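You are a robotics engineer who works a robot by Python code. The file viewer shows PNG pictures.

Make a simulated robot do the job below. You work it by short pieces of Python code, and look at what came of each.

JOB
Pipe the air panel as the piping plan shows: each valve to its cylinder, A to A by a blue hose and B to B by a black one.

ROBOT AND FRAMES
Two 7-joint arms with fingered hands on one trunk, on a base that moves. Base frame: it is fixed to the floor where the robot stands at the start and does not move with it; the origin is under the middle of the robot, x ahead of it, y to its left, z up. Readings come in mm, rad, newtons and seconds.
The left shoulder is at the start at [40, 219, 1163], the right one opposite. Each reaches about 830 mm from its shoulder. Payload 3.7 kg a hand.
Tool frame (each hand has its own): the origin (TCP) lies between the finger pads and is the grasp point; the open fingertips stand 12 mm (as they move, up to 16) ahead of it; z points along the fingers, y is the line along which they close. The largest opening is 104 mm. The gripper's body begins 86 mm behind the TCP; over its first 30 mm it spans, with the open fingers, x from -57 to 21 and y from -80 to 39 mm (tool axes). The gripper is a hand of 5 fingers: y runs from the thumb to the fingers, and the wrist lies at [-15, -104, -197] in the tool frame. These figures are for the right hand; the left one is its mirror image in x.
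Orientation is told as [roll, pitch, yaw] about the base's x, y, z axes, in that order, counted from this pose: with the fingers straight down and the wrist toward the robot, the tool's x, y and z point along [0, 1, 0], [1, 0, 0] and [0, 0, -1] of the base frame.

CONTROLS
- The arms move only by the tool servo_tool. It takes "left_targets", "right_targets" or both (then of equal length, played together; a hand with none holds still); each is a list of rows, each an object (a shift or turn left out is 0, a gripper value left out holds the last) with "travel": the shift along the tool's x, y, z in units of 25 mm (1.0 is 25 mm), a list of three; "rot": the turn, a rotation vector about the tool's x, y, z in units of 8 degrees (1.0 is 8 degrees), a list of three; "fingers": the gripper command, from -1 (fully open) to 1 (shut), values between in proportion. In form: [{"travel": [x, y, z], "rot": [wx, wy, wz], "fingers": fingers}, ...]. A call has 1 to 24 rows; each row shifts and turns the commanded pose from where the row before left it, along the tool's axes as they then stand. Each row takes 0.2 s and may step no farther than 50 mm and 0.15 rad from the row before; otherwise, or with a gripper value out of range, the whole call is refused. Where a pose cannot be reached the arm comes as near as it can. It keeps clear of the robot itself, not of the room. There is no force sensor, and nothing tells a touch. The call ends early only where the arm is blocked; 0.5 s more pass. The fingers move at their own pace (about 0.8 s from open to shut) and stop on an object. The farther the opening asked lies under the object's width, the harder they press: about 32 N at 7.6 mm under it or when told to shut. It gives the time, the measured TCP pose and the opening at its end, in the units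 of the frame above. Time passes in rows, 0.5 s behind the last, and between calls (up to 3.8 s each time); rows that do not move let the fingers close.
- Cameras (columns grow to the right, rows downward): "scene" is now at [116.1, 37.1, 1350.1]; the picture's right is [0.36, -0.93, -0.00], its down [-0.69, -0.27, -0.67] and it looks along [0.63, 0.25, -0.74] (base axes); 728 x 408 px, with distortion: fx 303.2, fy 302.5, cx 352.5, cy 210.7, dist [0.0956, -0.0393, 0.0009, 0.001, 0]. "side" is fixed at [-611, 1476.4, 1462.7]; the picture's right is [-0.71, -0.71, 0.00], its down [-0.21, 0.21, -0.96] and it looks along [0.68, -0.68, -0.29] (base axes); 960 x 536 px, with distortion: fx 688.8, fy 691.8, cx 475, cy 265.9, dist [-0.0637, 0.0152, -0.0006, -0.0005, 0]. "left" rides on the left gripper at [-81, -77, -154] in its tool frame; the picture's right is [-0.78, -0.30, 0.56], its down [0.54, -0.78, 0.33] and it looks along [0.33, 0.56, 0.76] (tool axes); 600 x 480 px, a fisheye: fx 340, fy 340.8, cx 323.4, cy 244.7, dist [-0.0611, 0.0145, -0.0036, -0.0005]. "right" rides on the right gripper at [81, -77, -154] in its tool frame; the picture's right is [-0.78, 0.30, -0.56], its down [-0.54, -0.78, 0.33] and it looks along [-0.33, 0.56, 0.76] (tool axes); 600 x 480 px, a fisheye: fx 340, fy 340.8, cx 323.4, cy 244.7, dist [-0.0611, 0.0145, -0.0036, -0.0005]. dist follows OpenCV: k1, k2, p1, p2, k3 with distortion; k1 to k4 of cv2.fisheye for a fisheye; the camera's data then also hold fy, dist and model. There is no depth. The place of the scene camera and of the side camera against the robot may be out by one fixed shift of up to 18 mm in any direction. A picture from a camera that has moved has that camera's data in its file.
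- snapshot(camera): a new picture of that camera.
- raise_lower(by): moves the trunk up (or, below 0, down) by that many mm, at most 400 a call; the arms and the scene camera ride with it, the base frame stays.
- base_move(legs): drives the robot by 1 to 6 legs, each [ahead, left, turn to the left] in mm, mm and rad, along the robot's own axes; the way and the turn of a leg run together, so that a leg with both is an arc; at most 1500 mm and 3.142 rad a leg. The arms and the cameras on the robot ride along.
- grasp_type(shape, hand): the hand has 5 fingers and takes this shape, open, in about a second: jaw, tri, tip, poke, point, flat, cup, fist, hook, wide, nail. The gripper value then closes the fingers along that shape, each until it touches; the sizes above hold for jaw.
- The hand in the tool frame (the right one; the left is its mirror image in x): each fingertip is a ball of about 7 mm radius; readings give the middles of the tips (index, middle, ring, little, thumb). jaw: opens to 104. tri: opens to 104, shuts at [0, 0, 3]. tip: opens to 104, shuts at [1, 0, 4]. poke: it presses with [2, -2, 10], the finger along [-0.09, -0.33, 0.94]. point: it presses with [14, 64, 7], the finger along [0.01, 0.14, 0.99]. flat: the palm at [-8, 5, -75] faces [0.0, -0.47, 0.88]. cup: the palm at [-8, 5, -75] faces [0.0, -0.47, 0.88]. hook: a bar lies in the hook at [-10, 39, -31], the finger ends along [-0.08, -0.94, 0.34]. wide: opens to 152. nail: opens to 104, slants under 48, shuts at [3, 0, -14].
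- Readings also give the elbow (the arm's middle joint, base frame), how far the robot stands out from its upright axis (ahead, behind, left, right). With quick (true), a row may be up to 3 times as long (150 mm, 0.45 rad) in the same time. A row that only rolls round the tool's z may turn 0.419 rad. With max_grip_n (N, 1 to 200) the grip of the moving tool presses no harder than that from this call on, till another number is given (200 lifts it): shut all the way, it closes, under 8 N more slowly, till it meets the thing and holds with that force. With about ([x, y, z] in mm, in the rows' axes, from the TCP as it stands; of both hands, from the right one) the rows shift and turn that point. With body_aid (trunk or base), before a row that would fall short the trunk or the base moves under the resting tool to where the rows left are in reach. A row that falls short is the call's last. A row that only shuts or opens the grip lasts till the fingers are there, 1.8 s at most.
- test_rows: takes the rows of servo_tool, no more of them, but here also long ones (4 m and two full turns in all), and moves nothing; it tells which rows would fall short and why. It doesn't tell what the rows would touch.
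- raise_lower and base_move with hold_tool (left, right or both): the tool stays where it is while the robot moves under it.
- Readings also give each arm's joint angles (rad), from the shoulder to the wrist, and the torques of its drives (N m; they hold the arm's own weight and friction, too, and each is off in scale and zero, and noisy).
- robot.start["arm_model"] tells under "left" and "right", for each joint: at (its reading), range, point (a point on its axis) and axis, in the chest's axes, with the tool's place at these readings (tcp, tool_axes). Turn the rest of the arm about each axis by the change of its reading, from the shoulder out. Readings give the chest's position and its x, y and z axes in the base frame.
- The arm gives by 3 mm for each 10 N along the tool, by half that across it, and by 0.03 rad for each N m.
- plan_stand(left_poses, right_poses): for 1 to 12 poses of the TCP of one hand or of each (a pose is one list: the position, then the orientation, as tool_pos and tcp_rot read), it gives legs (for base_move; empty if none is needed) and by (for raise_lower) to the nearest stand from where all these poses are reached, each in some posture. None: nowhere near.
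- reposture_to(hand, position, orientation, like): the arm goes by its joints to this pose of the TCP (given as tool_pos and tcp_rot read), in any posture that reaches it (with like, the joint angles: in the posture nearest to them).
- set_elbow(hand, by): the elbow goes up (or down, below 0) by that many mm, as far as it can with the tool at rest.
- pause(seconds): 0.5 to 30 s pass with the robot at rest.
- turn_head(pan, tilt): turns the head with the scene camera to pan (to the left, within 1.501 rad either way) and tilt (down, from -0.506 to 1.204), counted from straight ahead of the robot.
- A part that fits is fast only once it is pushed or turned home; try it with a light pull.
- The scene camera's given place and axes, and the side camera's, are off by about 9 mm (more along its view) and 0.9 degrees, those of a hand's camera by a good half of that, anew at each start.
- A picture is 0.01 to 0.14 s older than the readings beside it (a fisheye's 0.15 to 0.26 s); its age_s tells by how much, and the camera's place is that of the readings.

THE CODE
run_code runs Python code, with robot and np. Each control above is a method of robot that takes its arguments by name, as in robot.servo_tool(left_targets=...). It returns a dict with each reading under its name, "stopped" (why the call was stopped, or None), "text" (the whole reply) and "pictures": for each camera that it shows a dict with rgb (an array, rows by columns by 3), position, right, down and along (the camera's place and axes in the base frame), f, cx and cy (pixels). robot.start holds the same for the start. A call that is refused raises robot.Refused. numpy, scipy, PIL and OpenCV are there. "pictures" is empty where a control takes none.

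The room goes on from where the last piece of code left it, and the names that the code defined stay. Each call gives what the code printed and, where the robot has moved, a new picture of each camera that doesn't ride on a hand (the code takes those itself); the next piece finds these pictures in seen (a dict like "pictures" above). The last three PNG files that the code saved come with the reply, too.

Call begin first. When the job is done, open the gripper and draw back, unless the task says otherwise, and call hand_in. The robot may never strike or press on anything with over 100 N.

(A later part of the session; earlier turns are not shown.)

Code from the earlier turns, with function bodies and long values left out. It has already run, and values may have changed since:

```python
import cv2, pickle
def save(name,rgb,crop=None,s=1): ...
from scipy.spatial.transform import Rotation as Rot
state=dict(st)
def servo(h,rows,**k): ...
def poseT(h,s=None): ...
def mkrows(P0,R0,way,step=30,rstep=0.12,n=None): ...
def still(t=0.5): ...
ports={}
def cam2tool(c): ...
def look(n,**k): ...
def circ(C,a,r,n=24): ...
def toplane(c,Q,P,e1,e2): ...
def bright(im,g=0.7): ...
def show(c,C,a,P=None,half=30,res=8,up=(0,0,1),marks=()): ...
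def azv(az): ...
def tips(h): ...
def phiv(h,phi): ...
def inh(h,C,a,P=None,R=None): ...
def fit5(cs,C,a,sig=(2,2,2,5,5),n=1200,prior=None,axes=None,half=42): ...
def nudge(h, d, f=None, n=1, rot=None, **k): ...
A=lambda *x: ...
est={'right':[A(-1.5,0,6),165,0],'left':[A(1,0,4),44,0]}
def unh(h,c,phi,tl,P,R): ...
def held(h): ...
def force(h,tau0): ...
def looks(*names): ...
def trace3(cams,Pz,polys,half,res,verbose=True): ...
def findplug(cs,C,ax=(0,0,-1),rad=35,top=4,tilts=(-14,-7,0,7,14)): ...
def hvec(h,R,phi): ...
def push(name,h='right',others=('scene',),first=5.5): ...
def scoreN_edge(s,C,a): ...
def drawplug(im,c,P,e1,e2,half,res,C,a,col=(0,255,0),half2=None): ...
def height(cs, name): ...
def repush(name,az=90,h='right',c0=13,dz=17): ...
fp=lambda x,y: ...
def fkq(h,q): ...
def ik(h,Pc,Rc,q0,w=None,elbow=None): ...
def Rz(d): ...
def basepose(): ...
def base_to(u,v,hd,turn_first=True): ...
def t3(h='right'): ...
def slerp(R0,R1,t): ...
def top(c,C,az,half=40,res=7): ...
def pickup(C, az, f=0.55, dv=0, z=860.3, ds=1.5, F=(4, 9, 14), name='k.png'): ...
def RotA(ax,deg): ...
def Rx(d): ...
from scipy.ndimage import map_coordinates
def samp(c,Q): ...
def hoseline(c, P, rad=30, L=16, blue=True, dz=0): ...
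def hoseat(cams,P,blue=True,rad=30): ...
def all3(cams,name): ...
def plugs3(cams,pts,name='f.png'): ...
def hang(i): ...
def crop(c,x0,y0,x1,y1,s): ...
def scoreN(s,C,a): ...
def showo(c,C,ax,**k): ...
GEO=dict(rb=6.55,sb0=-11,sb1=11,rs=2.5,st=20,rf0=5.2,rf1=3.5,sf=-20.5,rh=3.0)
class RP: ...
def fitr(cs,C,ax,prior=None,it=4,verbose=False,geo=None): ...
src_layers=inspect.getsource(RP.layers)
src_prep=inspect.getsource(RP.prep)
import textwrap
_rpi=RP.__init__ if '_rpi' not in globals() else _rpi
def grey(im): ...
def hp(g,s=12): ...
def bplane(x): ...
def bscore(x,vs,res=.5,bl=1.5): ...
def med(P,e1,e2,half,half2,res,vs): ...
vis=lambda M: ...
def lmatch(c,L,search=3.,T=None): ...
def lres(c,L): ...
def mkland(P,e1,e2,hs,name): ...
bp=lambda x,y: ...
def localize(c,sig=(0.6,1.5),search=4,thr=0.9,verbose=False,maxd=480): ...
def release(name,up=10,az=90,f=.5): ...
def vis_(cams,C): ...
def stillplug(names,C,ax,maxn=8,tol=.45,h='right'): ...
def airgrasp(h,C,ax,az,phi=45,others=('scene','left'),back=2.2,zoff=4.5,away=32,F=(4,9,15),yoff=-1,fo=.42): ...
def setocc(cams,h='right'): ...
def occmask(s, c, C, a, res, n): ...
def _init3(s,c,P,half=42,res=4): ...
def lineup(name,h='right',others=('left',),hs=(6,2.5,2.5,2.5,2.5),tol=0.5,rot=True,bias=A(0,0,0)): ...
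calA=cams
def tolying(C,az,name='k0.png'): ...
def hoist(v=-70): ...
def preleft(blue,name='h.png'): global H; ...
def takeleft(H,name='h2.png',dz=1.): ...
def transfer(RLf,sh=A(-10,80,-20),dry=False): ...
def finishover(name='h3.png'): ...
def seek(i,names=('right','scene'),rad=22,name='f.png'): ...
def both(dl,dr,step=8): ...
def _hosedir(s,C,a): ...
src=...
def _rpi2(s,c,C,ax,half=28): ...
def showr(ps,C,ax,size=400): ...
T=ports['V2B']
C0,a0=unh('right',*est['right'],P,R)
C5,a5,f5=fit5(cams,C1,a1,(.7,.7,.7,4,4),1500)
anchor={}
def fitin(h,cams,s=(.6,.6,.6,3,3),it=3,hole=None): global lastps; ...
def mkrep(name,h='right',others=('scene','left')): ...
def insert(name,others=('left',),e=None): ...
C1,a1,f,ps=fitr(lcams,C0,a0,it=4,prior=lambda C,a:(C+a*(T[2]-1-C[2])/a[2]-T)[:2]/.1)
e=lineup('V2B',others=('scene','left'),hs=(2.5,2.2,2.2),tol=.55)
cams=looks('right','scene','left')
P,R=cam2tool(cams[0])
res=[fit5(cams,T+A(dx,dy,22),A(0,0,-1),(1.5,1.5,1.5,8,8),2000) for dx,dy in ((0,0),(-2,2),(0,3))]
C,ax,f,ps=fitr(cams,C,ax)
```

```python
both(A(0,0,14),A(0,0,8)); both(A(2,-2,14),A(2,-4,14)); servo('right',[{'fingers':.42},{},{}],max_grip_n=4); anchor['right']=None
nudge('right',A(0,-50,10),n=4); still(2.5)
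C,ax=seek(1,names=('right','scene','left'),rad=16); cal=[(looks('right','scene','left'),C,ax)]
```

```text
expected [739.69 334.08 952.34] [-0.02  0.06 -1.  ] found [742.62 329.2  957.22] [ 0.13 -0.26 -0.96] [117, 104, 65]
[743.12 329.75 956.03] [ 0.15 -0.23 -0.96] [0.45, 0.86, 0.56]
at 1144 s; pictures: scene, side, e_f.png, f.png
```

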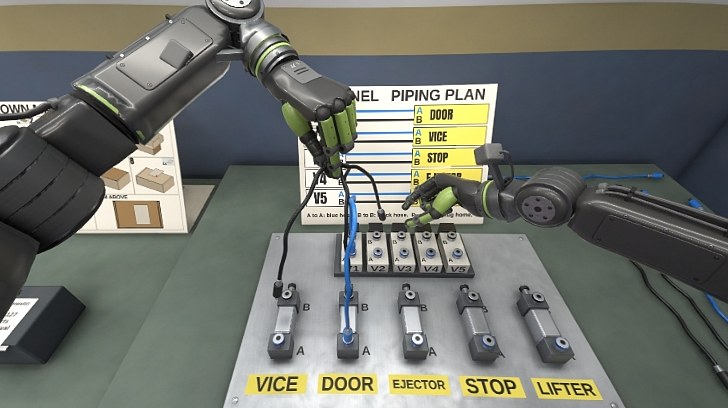

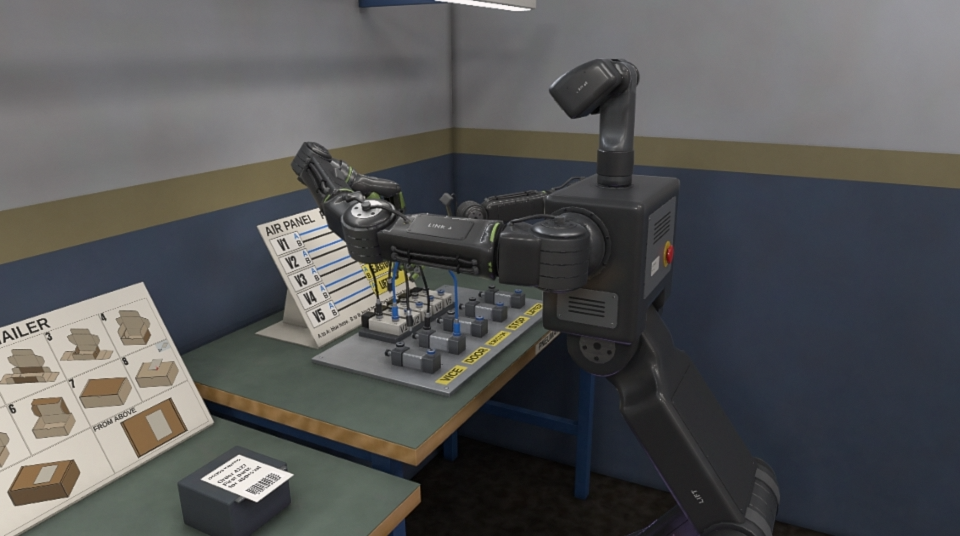

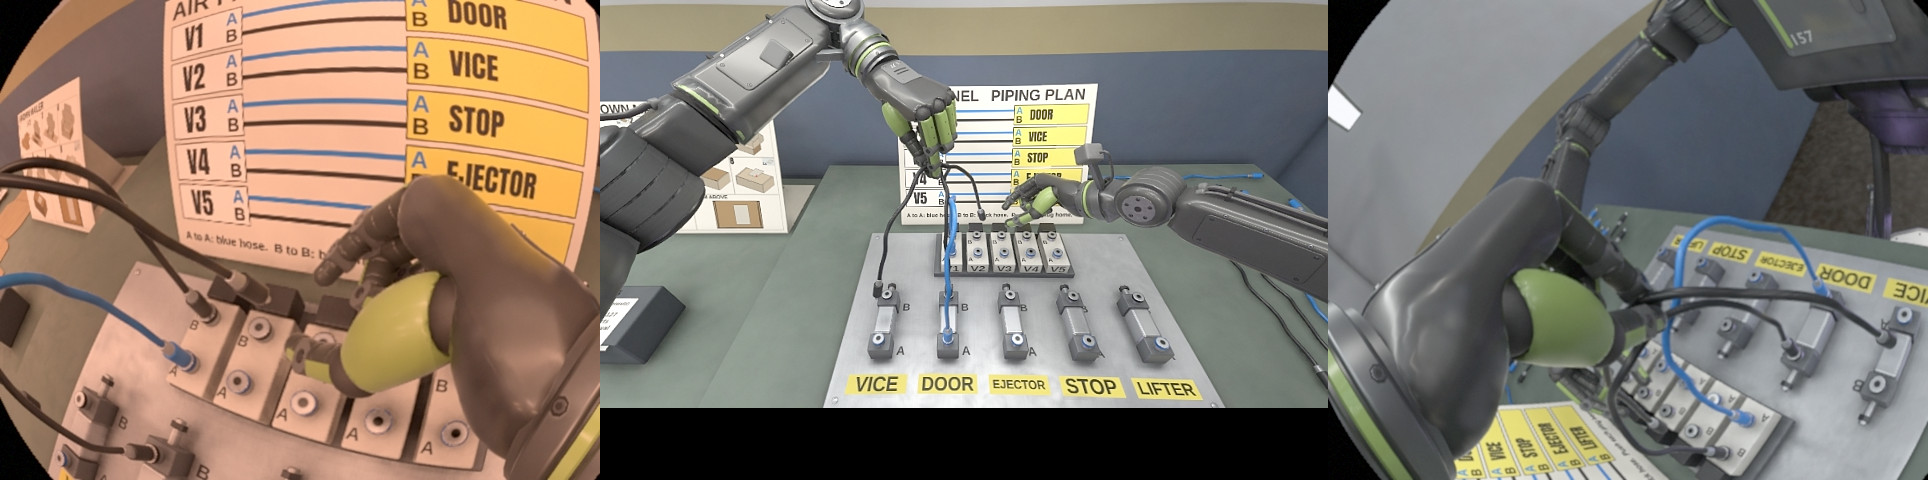

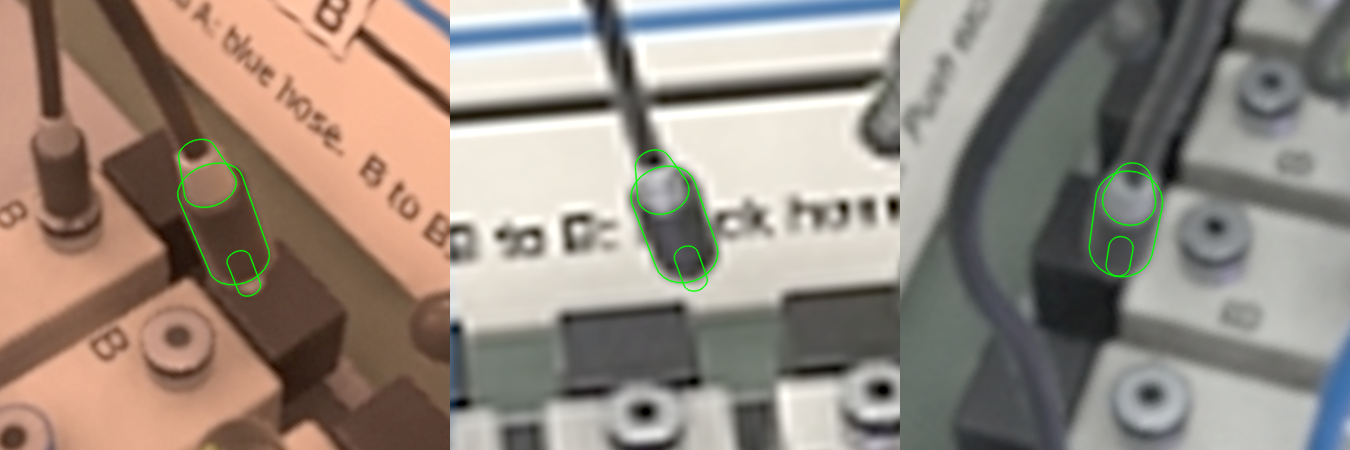

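```python
cs=cal[0][0]; cs=[{k:v for k,v in c.items() if k!='occ'} for c in cs]; calA=[{k:v for k,v in c.items() if k!='occ'} for c in calA]
sets=[(cs,C,ax)]+[(vis_(cs,ports[n]),ports[n]+A(0,0,11),A(0,0,-1)) for n in ('V1B','V1A')]+[([cs[0],cs[2]],ports['DOORB']+A(0,0,11),A(0,0,-1)),([calA[0],calA[2]],ports['DOORA']+A(0,0,11),A(0,0,-1))]
sets[1]=([c for c in sets[1][0] if c['name']!='scene'],*sets[1][1:]); sets[2]=([c for c in sets[2][0] if c['name']!='scene'],*sets[2][1:])
keys=['rb','sb1','rf0','rf1','sf','st','rh']; GEO0=dict(GEO)
for rnd in range(3):
    F=[]
    for cc,C_,a_ in sets: F.append(fitr(cc,C_,a_,it=3))
    sets=[(s_[0],f[0],f[1]) for s_,f in zip(sets,F)]
    def fun(x):
        G=dict(GEO); G.update({k:GEO[k]+v for k,v in zip(keys,x)}); r=[x[:7]/.7]
        for j,(C_,a_,f,ps) in enumerate(F):
            y=x[7+5*j:12+5*j]; e=np.cross(a_,[.9,.3,.2]); e/=np.linalg.norm(e); b=a_+np.radians(y[3])*e+np.radians(y[4])*np.cross(a_,e); b/=np.linalg.norm(b); r+=[(p.resid(C_+y[:3],b,G)*p.w).ravel() for p in ps]+[y/3]
        return np.concatenate(r)
    x=np.zeros(7+5*len(F)); r0=fun(x); J=np.stack([(fun(d)-r0)/.1 for d in np.eye(len(x))*.1],1); dx=-np.linalg.lstsq(J,r0,rcond=None)[0]*1.5
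    GEO.update({k:round(GEO[k]+v,2) for k,v in zip(keys,dx)}); print(GEO,r0@r0)
    print([(f[0]-t,f[1],f[2]) for f,t in zip(F,[C]+[ports[n] for n in ('V1B','V1A','DOORB','DOORA')])])
F=[fitr(*s_,it=2) for s_ in sets]
save('f.png',np.hstack([showr(F[0][3],*F[0][:2],380),showr(F[1][3],*F[1][:2],380)]))
```

```text
{'rb': np.float64(6.61), 'sb0': -11, 'sb1': np.float64(10.22), 'rs': 2.5, 'st': np.float64(20.06), 'rf0': np.float64(5.07), 'rf1': np.float64(3.99), 'sf': np.float64(-20.81), 'rh': np.float64(2.73)} 2310.5447948680007
[(array([0.09, 0.01, 0.01]), array([ 0.15, -0.23, -0.96]), [0.42, 0.88, 0.52]), (array([ 0.39,  0.06, 11.48]), array([-0.02, -0.03, -1.  ]), [0.37, 0.5]), (array([ 0.16,  0.13, 10.41]), array([-0.  ,  0.01, -1.  ]), [0.54, 0.42]), (array([-1.05, -0.54, 11.33]), array([ 0.07,  0.01, -1.  ]), [0.5, 0.52]), (array([-0.09, -0.09, 10.91]), array([-0.01, -0.01, -1.  ]), [0.61, 0.44])]
{'rb': np.float64(6.62), 'sb0': -11, 'sb1': np.float64(10.21), 'rs': 2.5, 'st': np.float64(20.14), 'rf0': np.float64(5.01), 'rf1': np.float64(4.05), 'sf': np.float64(-21.05), 'rh': np.float64(2.72)} 2083.679969069749
[(array([ 0.13, -0.06, -0.37]), array([ 0.15, -0.23, -0.96]), [0.4, 0.85, 0.54]), (array([ 0.34, -0.01, 11.24]), array([-0.02, -0.03, -1.  ]), [0.34, 0.48]), (array([ 0.14,  0.12, 10.14]), array([-0.01,  0.01, -1.  ]), [0.47, 0.42]), (array([-0.99, -0.52, 10.98]), array([ 0.07,  0.02, -1.  ]), [0.47, 0.52]), (array([-0.13, -0.13, 10.56]), array([-0.01, -0.01, -1.  ]), [0.58, 0.41])]
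{'rb': np.float64(6.62), 'sb0': -11, 'sb1': np.float64(10.25), 'rs': 2.5, 'st': np.float64(20.19), 'rf0': np.float64(5.0), 'rf1': np.float64(4.1), 'sf': np.float64(-21.13), 'rh': np.float64(2.71)} 2104.255984074249
[(array([ 0.18, -0.07, -0.39]), array([ 0.15, -0.23, -0.96]), [0.4, 0.85, 0.56]), (array([ 0.37,  0.07, 11.08]), array([-0.02, -0.03, -1.  ]), [0.35, 0.49]), (array([ 0.15,  0.19, 10.06]), array([-0.01,  0.01, -1.  ]), [0.47, 0.43]), (array([-1.02, -0.42, 10.83]), array([ 0.07,  0.03, -1.  ]), [0.47, 0.53]), (array([-0.12, -0.1 , 10.53]), array([-0.01, -0.01, -1.  ]), [0.57, 0.45])]
at 1144 s; pictures: f.png
```

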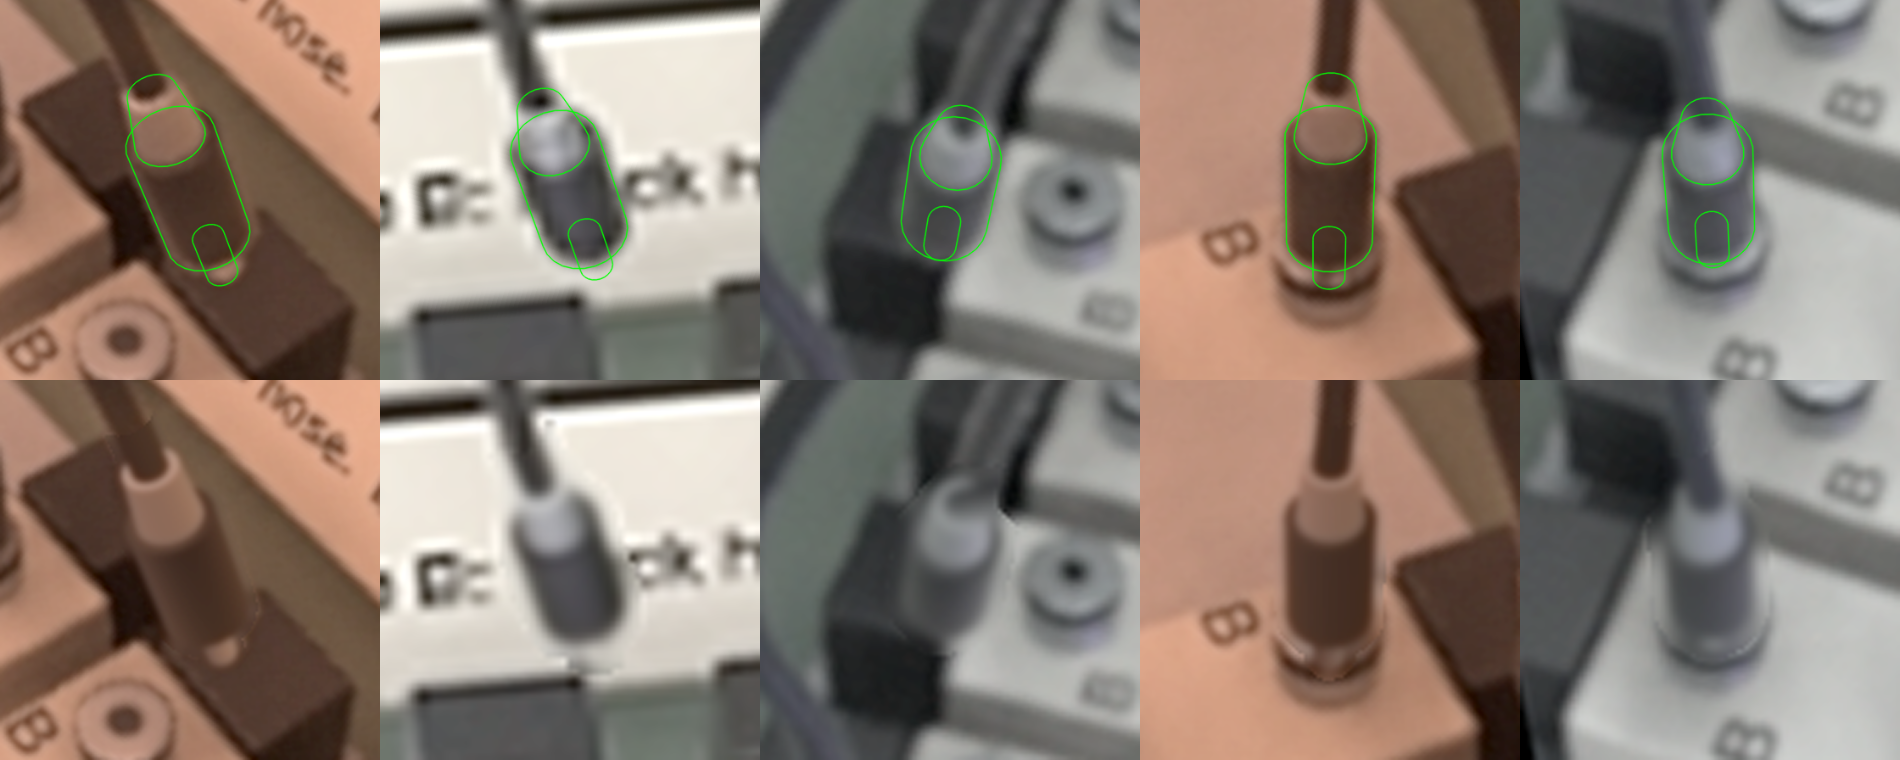

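```python
GEO={k:float(v) for k,v in GEO.items()}
def drawplug(im,c,P,e1,e2,half,res,C,a,col=(0,255,0),half2=None):
    half2=half2 or half; G=GEO
    for s0,s1,r0,r1 in [(G['sb1'],G['st'],2.5,2.5),(G['sb0'],G['sb1'],G['rb'],G['rb']),(G['sf'],G['sb0'],G['rf1'],G['rf0'])]:
        q=(toplane(c,np.vstack([circ(C+a*s0,a,r0),circ(C+a*s1,a,r1)]),P,e1,e2)+[half,half2])*res-.5
        cv2.polylines(im,[cv2.convexHull((q*16).astype(np.int32))],True,col,1,cv2.LINE_AA,4)
    return im
def fitin(h,cams,s=(.6,.6,.6,3,3),it=3,hole=None):
    own=[c for c in cams if c['name']==h][0]; P,R=cam2tool(own); C0,a0=unh(h,*est[h],P,R); setocc(cams,h); vis=vis_(cams,C0); hv=hvec(h,R,45)
    def prior(C,a):
        r=[(C-C0)/s[0],np.degrees(a-a0)/s[3]]
        if anchor.get(h) is not None: r.append([((C-2.2*a-P)@hv-anchor[h])/.35])
        if hole is not None: r.append((C+a*(hole[2]-1-C[2])/a[2]-hole)[:2]/.1)
        return np.concatenate(r)
    sg=A(.8,.8,.8,4,4); C5,a5,f5=fit5(vis,C0,a0,sg,700,prior=lambda X:1.5*((X/sg)**2).sum(1))
    out=[fitr(vis,C0,a0,prior=prior,it=it)]
    if np.linalg.norm((C5-16*a5)-(out[0][0]-16*out[0][1]))>1.0: out.append(fitr(vis,C5,a5,prior=prior,it=it))
    wt=[2 if c['name']==h else .5 if c['name']=='scene' else 1 for c in vis]; C,ax,f,ps=min(out,key=lambda r:np.dot(wt,np.square(r[2])))
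    est[h]=list(inh(h,C,ax,P,R)); global lastps; lastps=ps
    return C,ax,f
_ag=airgrasp
def airgrasp2(C,ax,az,**k):
    anchor['right']=None; ok=_ag('right',C,ax,az,**k); c,phi,tl=est['right']; t=phiv('right',phi); q=c-2.2*t; anchor['right']=float((q[0]+q[2])*.7071); print('anchor',anchor['right']); return ok
def insert(name,others=('left',),e=None,az=90):
    T=ports[name]; ff=-azv(az)
    if e is None: cams=[look(n) for n in ('right',)+others]; C,ax,f=fitin('right',cams); e=C+20*ax-T; print('start',e,ax)
    if np.hypot(*e[:2])>1.3: return False
    rep=mkrep(name,others=others); tau0=np.array(state['right_joint torques'])
    nudge('right',A(-.7*e[0],-.7*e[1],-max(e[2]+2.2,2)),n=2); e=rep('a')
    nudge('right',A(0,0,-5)+.6*ff,n=2); e=rep('b')
    if e[2]>-2.3 or np.hypot(*e[:2])>3.5: print('not entered?'); return False
    anchor['right']=None; C,ax,f=fitin('right',lcams,hole=T)
    for i in range(5):
        P,R=cam2tool(lcams[0]); C,ax=unh('right',*est['right'],P,R); d=np.clip(-(C-T)[:2]*.8,-1.5,1.5); z0=e[2]
        nudge('right',A(*d,-6 if i<2 else -4)+.4*ff,n=2); e=rep('p%d'%i,True); F=force('right',tau0)
        if e[2]<-8.6 and (abs(e[2]-z0)<.7 or F[2]<-16): return True
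        if F[2]<-21 or held('right')<16.5: break
    return False
C,ax=sets[0][1:]; ok=airgrasp2(C,ax,90); print(ok)
```

```text
near [743.67 329.73 955.49] (array([18.88,  0.14, 28.28]), 45.0, 0.5) [0.41, 0.81, 0.52]
in [743.53 329.85 955.7 ] (array([-0.37, -1.72,  5.74]), 45.3, 0.5) [0.39, 0.78, 0.5]
in [743.45 329.8  955.73] (array([-1.74, -1.15,  5.82]), 45.2, 0.6) [0.41, 0.81, 0.54]
F 4 [  1.2  10.7   3.6  -0.1 -11.9   2.9] 6.8
F 9 [  2.3  10.9   5.6   0.1 -10.8   2.9] 6.5
F 15 [  5.9  10.3   4.5  -1.9 -10.2   3.8] 4.7
anchor 2.8890289076281666
False
at 1154 s; pictures: scene, side, g.png
```

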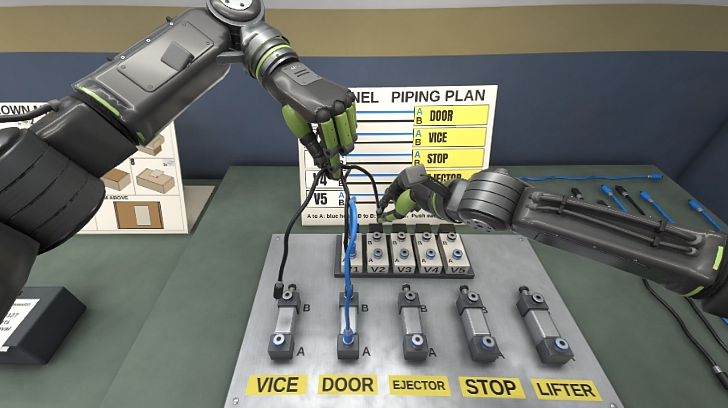

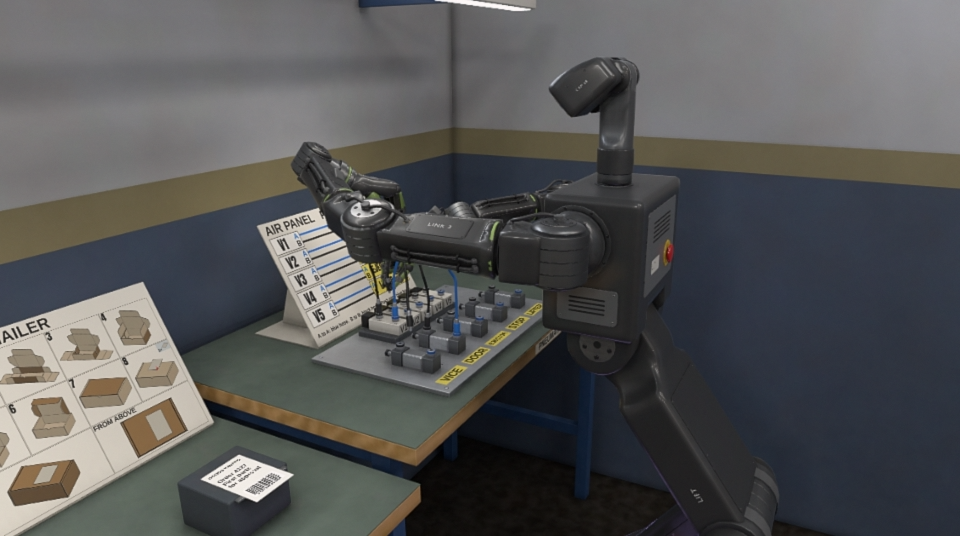

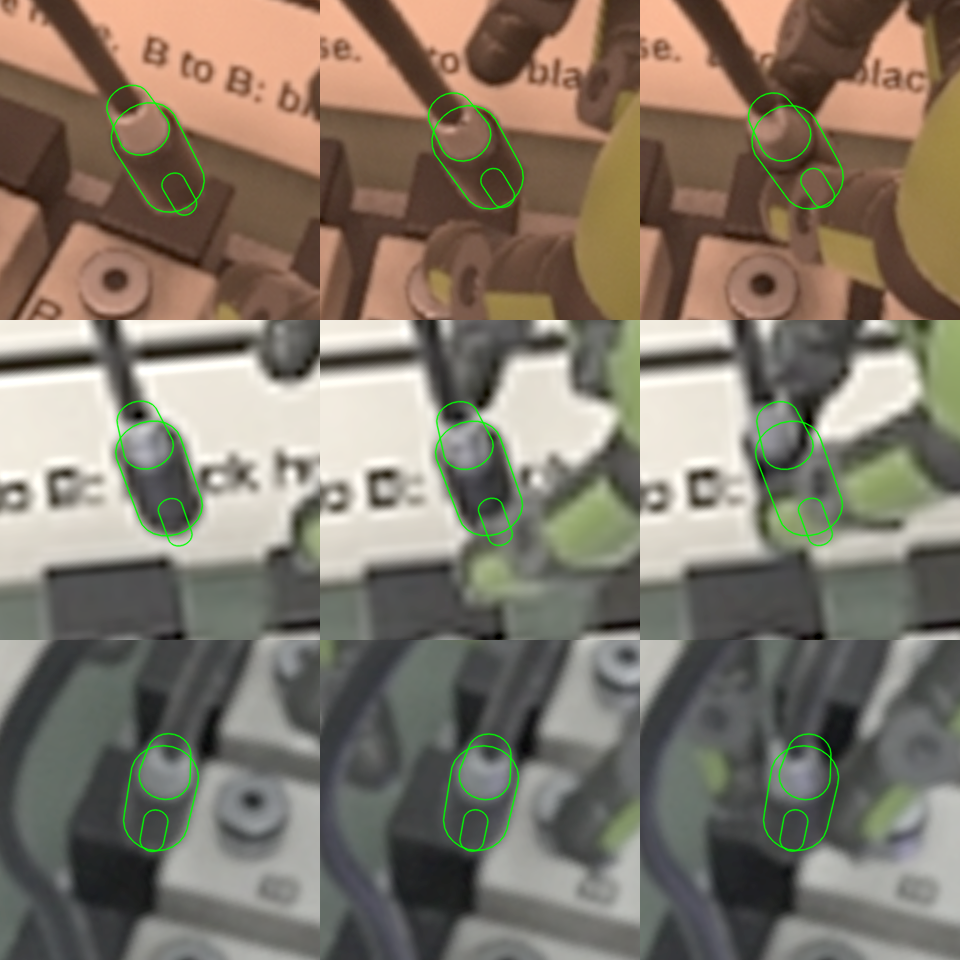

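```python
def regrasp(az,**k):
    servo('right',[{'fingers':.42},{},{}],max_grip_n=4); P,R=poseT('right'); C0=P+R@A(-1.5,0,6); a0=R@phiv('right',45); nudge('right',-32*hvec('right',R,45),n=3); still(1.5)
    cams=looks('right','scene','left'); setocc(cams); C,ax,f=findplug(vis_(cams,C0),C0,a0,rad=12); print(C,ax,f); return airgrasp2(C,ax,az,**k)
ok=regrasp(90,zoff=5.2,F=(4,8,11)); print(ok)
```

```text
[742.52 330.14 956.63] [ 0.12 -0.22 -0.97] [92, 110, 65]
near [743.81 329.96 955.42] (array([19.62,  0.46, 29.74]), 45.0, 2.9) [0.44, 0.88, 0.57]
in [743.78 329.92 955.42] (array([-1.72, -2.72,  5.22]), 45.5, 3.8) [0.39, 1.06, 0.5]
in [743.51 329.86 955.35] (array([-2.63, -1.04,  7.24]), 45.9, 3.0) [0.41, 0.98, 0.42]
F 4 [  1.2  12.    4.7  -0.1 -12.1   3.7] 4.0
F 8 [  1.3  10.9   4.8  -0.5 -10.4   4. ] 1.9
F 11 [  1.3  10.9   4.8  -0.5 -10.4   4. ] 1.3
held [array([-1.95,  0.52,  7.47]), 46.3, 1.4] [0.51, 0.87, 0.53]
anchor 3.953334843673621
True
at 1166 s; pictures: scene, side, g.png
```

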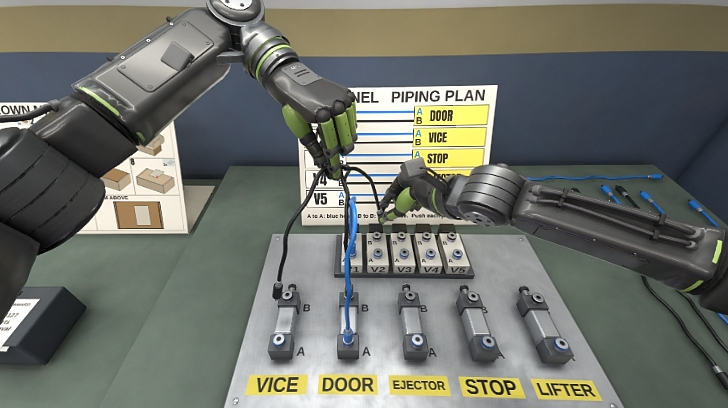

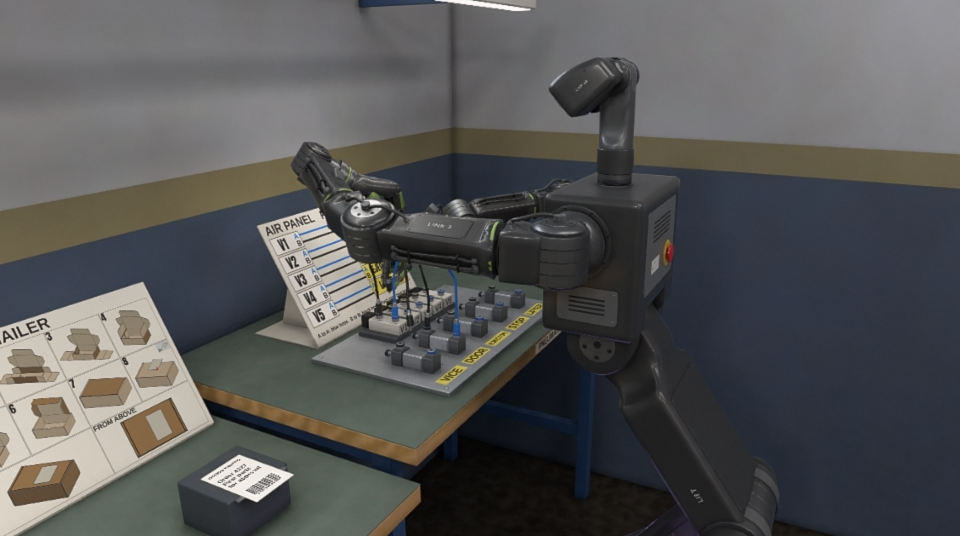

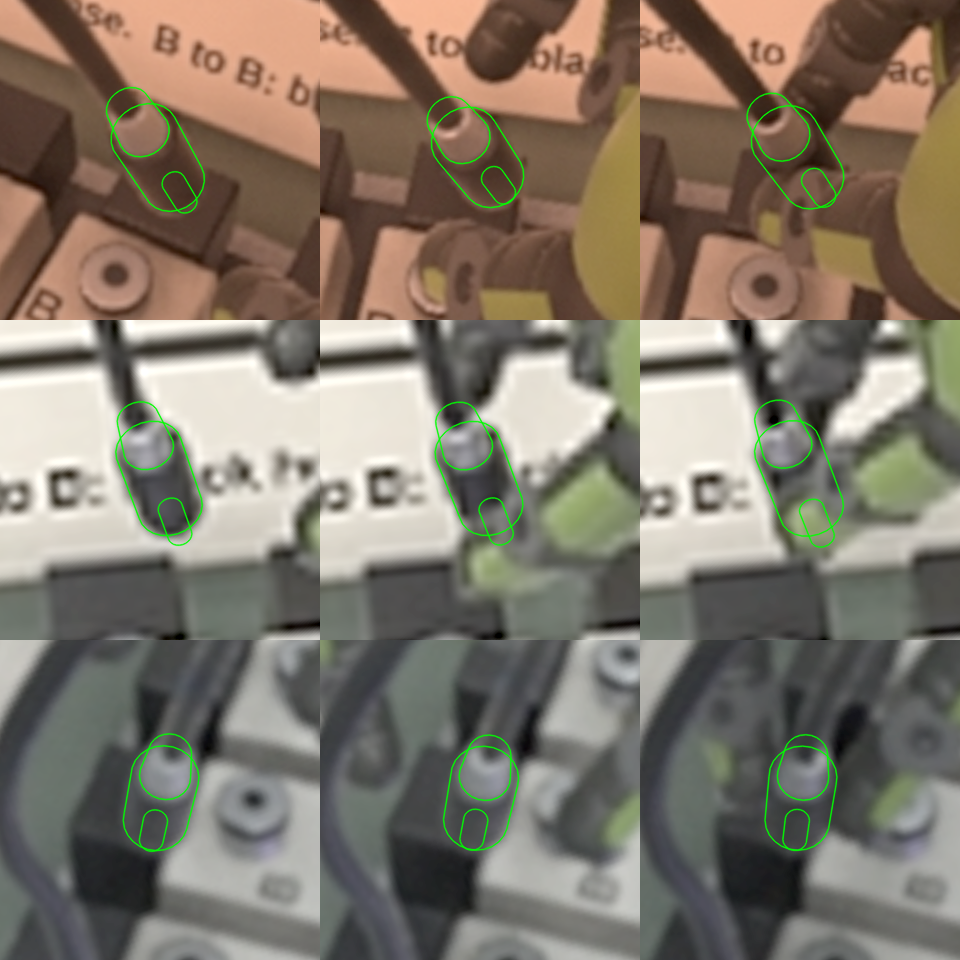

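```python
print(state['time'],tips('right')[0].ravel())
both(A(-4,2,-22),A(-4,4,-12))
e=lineup('V2B',others=('scene','left'),hs=(5,2.5,2.5,2.5,2.5),tol=.55)
if np.hypot(*e[:2])<.8: ok=insert('V2B',others=('scene','left'),e=e); print(ok)
```

```text
1166.1 [  1.3  10.9   4.8  -0.5 -10.4   4. ]
start [array([-1.84,  0.8 ,  8.48]), 44.2, 1.2] [0.54, 1.13, 0.48] [ 9.75 -6.09 12.83]
1169.8 [ 0.02 -0.08 -1.  ] [array([-2.07,  0.58,  7.84]), 48.8, 1.9] [0.42, 0.81, 0.42] tip-port [ 1.22 -3.24  6.06]
1176.5 [ 0.03 -0.01 -1.  ] [array([ 0.69, -0.56,  7.87]), 49.5, 3.6] [0.85, 1.12, 0.39] tip-port [-1.37  2.25  4.52]
1177.6 [ 0.03 -0.03 -1.  ] [array([ 0.97, -0.71,  7.64]), 50.5, 3.5] [0.91, 0.93, 0.36] tip-port [-0.21  0.01  3.68]
a by hand [-0.15  0.72  0.74] seen [-1.79 -2.49  0.11] ax [-0.06 -0.14 -0.99] [array([-0.26, -0.55,  7.52]), 57.2, -1.7] F [ 1.02  0.01 -4.35] [  1.    9.8   5.2   1.  -11.9   3.7]
b by hand [-2.14 -2.57 -2.36] seen [ 0.35 -2.65 -1.13] ax [ 0.03 -0.17 -0.99] [array([0.95, 0.27, 7.1 ]), 58.8, 3.0] F [-0.86 -0.43 -6.94] [  1.    9.8   5.2   1.1 -11.6   4.2]
not entered?
False
at 1191 s; pictures: scene, side, l.png, p.png
```

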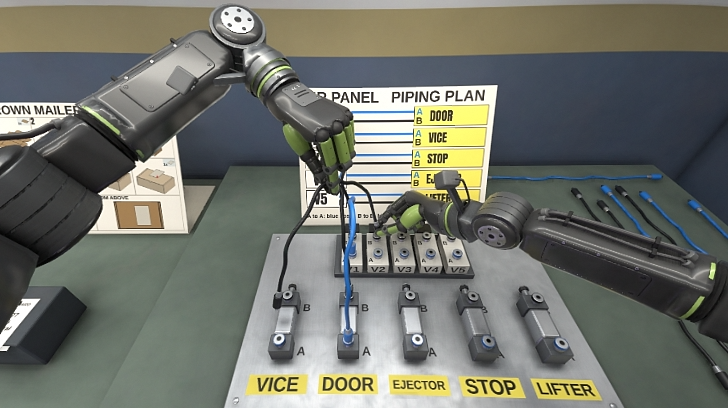

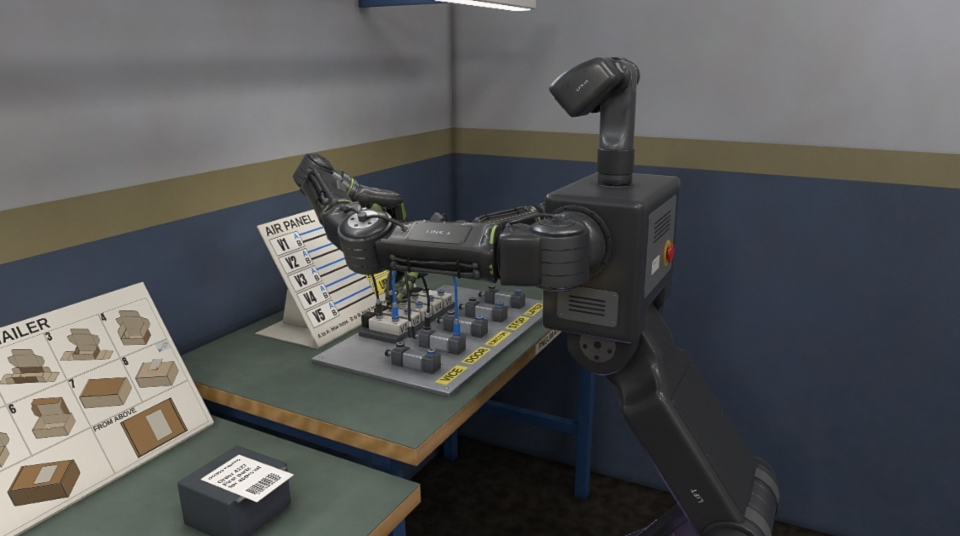

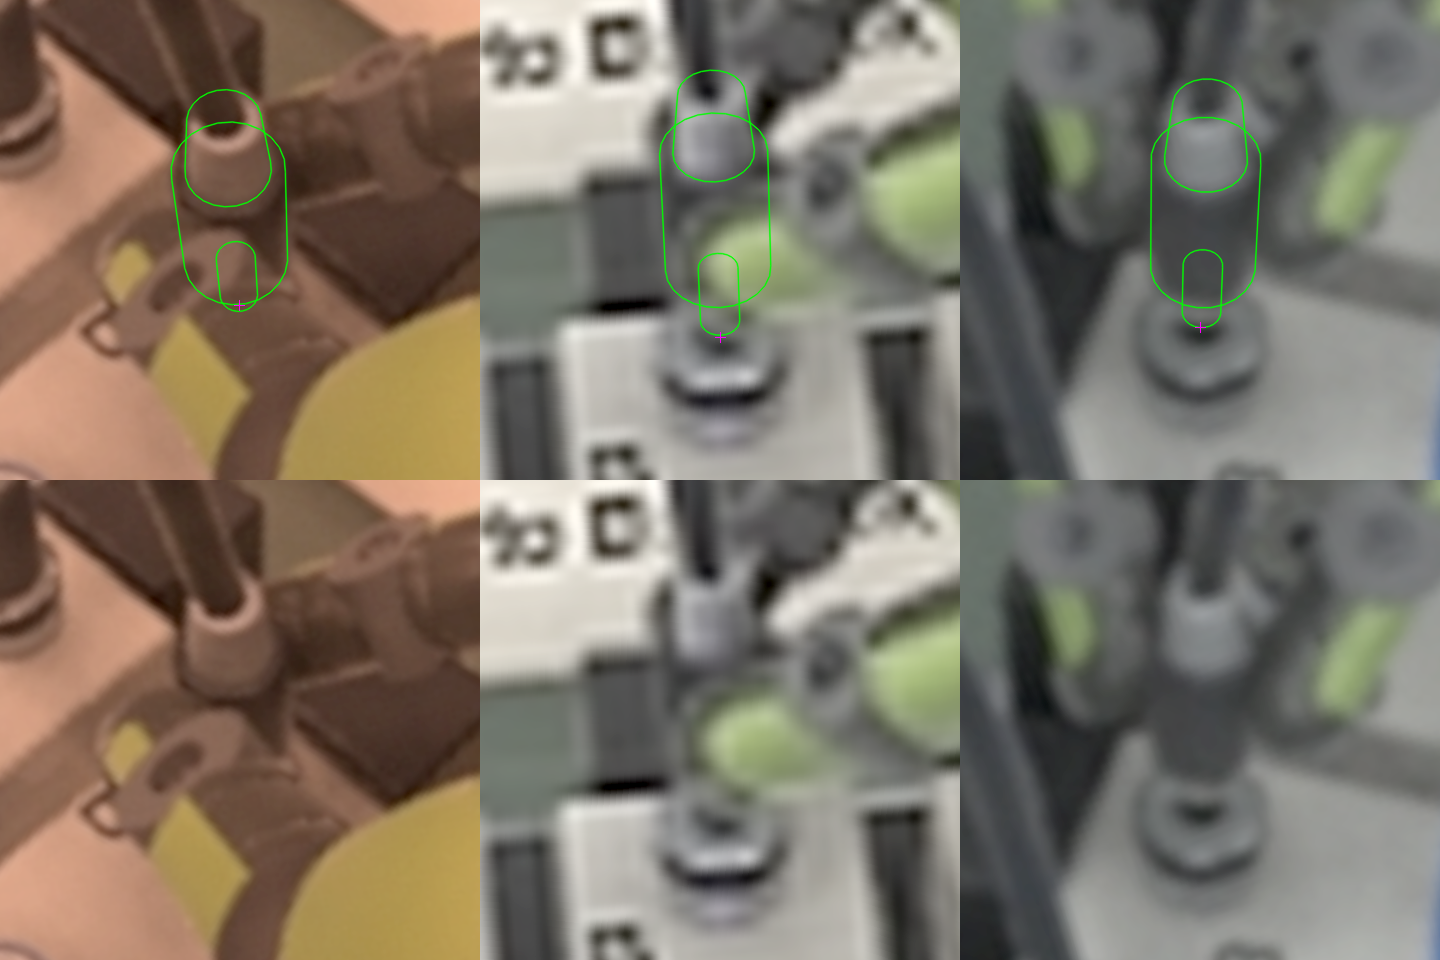

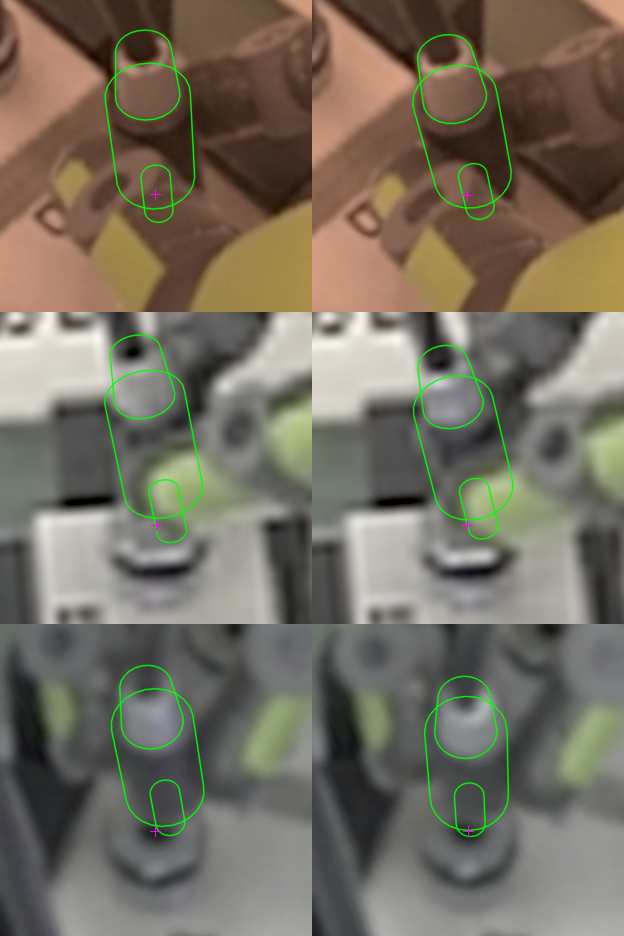

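```python
nudge('right',A(0,0,12),n=3); nudge('left',A(10,-20,6),n=4)
def watch(n=3,others=('scene','left'),T=None):
    for i in range(n):
        cams=looks('right',*others); C,ax,f=fitin('right',cams); print(state['time'],ax,est['right'],f,None if T is None else C+20*ax-T,tips('right')[0].ravel())
    save('f.png',showr(lastps,C,ax,420)); all3(cams,'e_f.png')
anchor['right']=4.8; watch(3,T=T)
```

```text
1197.2 [ 0.01 -0.21 -0.98] [array([ 1.79, -0.47,  4.85]), 60.8, 2.3] [0.57, 0.86, 0.48] [-0.31 -4.94  7.37] [  1.    9.8   5.2   0.4 -12.3   3.4]
1199.8 [-0.02 -0.23 -0.97] [array([ 1.55, -0.81,  4.6 ]), 62.2, 0.5] [0.59, 0.87, 0.34] [-1.24 -5.78  7.46] [  1.3  10.8   4.8   1.3 -12.2   3.6]
1202.2 [-0.02 -0.2  -0.98] [array([ 2.11, -0.79,  4.55]), 60.4, 0.7] [0.47, 0.94, 0.36] [-1.16 -4.86  7.79] [  1.3  10.8   4.8   1.3 -12.2   3.6]
at 1202 s; pictures: scene, side, f.png, e_f.png
```

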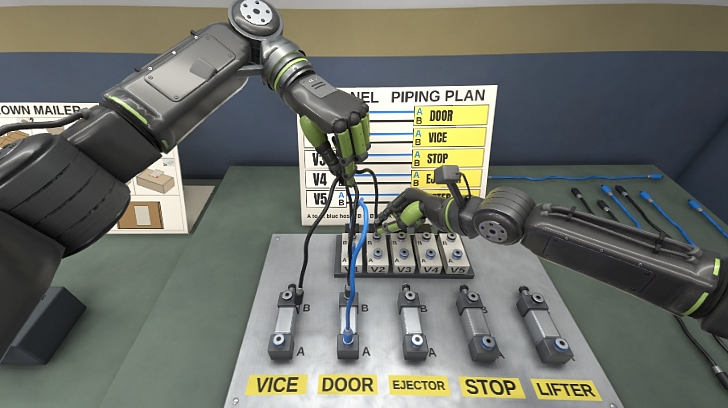

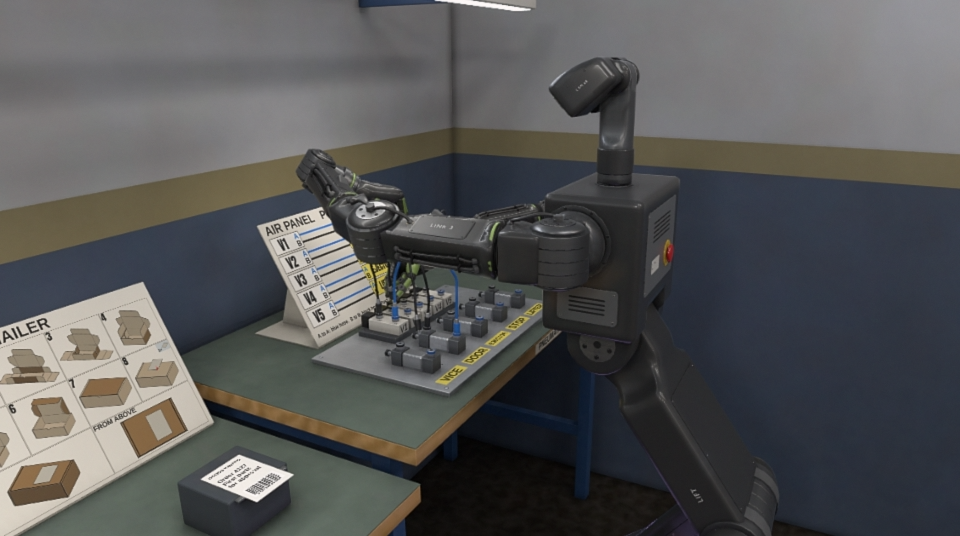

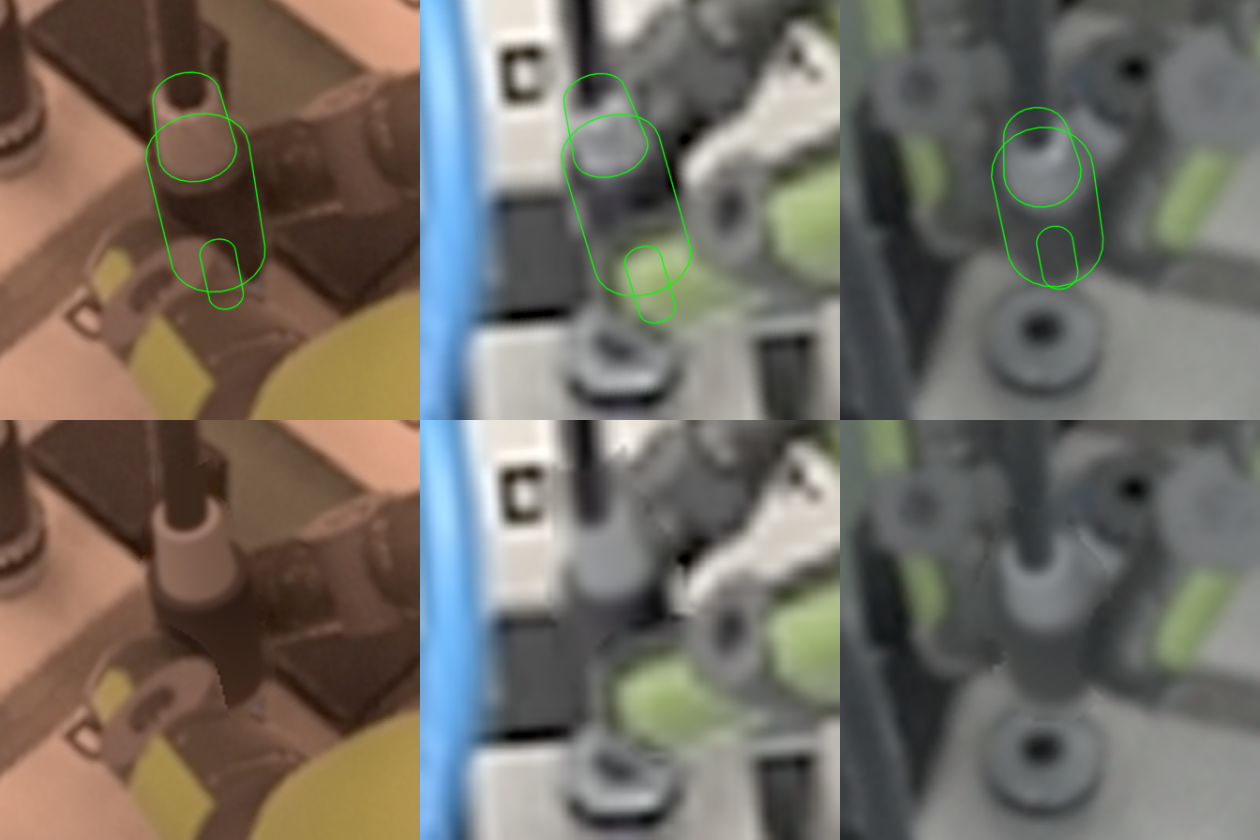

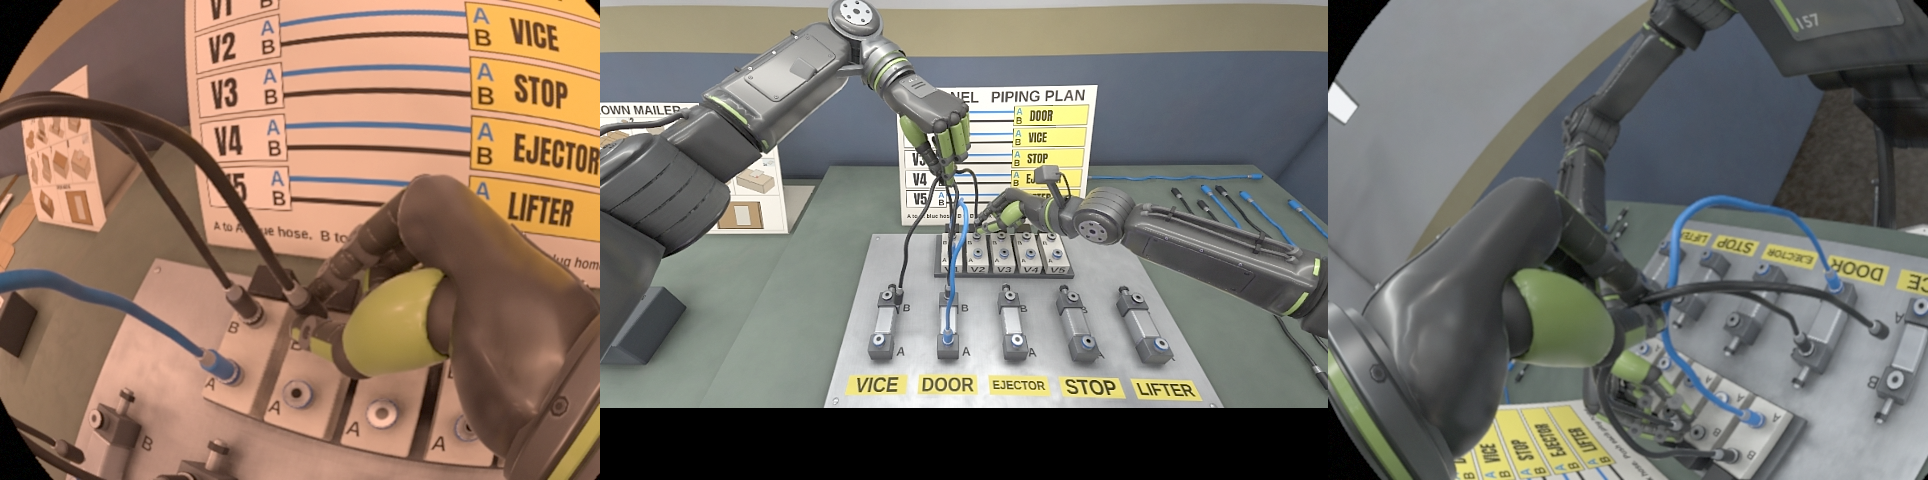

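```python
def online(T,ax,z): return T+A(0,0,-1)+ax*((z+1)/ax[2])
def lineup(name,h='right',others=('left',),hs=(5,2.5,2.2,2.2,2.2,2.2),tol=0.55,rot=0.):
    T=ports[name]; cams=looks(h,*others); C,ax,f=fitin(h,cams); print('start',ax,est[h],f,C+20*ax-T)
    for i,hh in enumerate(hs):
        P,R=cam2tool(cams[0]); v=np.cross(ax,[0,0,-1.]); rv=v/(np.linalg.norm(v)+1e-9)*np.arcsin(np.linalg.norm(v))*(rot if i==0 else 0); Rr=Rot.from_rotvec(rv).as_matrix()
        d=online(T,Rr@ax,hh)-(P+Rr@(C+20*ax-P)); d=d*(.65 if np.linalg.norm(d)<4 else .95)
        P0,R0=poseT(h); servo(h,mkrows(P0,R0,[(P0+d,Rr@R0)],8,.08))
        cams=looks(h,*others); C,ax,f=fitin(h,cams); tip=C+20*ax; e=tip-online(T,ax,tip[2]-T[2]); e[2]=tip[2]-T[2]; print(state['time'],ax,est[h],f,'off line',e)
        if hh<3 and np.hypot(*e[:2])<tol and e[2]<4: break
    globals()['lcams']=cams
    save('l.png',np.vstack([np.hstack([show(c,C,ax,P=T+A(0,0,18),half=30,res=7,marks=[T]) for c in cams]),np.hstack([show(c,None,None,P=T+A(0,0,18),half=30,res=7) for c in cams])]))
    return e,ax
def nowplug(): P,R=cam2tool(lcams[0]); return unh('right',*est['right'],P,R)
def insert(name,e,ax,others=('left',),az=90,grip=14):
    T=ports[name]; ff=-azv(az); rep=mkrep(name,others=others); tau0=np.array(state['right_joint torques'])
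    nudge('right',A(-.7*e[0],-.7*e[1],0)+ax*(e[2]+3.2),n=2); e=rep('a')
    if e[2]>-1.3: nudge('right',nowplug()[1]*2.5,n=2); e=rep('a2')
    if e[2]>-1.5 or np.hypot(*e[:2])>3: print('not entered?'); return False
    return pushhome(name,rep,tau0,e,az,grip)
def pushhome(name,rep,tau0,e,az=90,grip=14):
    T=ports[name]; ff=-azv(az); anchor['right']=None; fitin('right',lcams,hole=T)
    for i in range(7):
        C,ax=nowplug(); off=(C-T)[:2]; z0=e[2]; big=np.linalg.norm(off)>1.7
        nudge('right',A(*np.clip(-off*.9,-3.5,3.5),-3 if big and i<2 else -6 if e[2]>-8 else -4)+.3*ff,n=3,max_grip_n=grip if i>0 else 11); e=rep('p%d'%i,True); F=force('right',tau0)
        if e[2]<-8.6 and (abs(e[2]-z0)<.7 or F[2]<-16): return True
        if F[2]<-21 or held('right')<16.5: break
    return False
e,ax=lineup('V2B',others=('scene','left'))
if np.hypot(*e[:2])<.8: ok=insert('V2B',e,ax,others=('scene','left')); print(ok)
```

```text
start [-0.03 -0.21 -0.98] [array([ 1.95, -0.86,  4.46]), 61.0, 0.2] [0.49, 0.9, 0.37] [-1.38 -5.24  7.78]
1204.2 [-0.03 -0.21 -0.98] [array([ 1.91, -0.81,  4.61]), 60.8, 0.2] [0.48, 1.15, 0.38] off line [ 0.47 -0.84  5.64]
1205.3 [-0.02 -0.19 -0.98] [array([ 2.16, -0.72,  4.9 ]), 59.7, 0.6] [0.49, 1.14, 0.62] off line [1.05 0.4  3.21]
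1206.6 [-0.01 -0.16 -0.99] [array([ 2.41, -0.26,  5.39]), 58.2, 1.5] [0.95, 1.16, 0.36] off line [-0.05  1.69  2.37]
1207.7 [-0.03 -0.19 -0.98] [array([ 2.25, -0.65,  4.74]), 59.6, 0.4] [0.78, 0.85, 0.38] off line [-1.93 -1.07  2.39]
1208.9 [-0.03 -0.18 -0.98] [array([ 2.26, -0.61,  4.92]), 59.5, 0.4] [0.74, 1.12, 0.45] off line [-0.64  0.29  2.07]
1210.1 [ 0.03 -0.15 -0.99] [array([ 2.44, -0.24,  5.5 ]), 57.8, 3.4] [0.56, 1.15, 0.48] off line [2.18 1.54 1.4 ]
at 1210 s; pictures: scene, side, l.png
```

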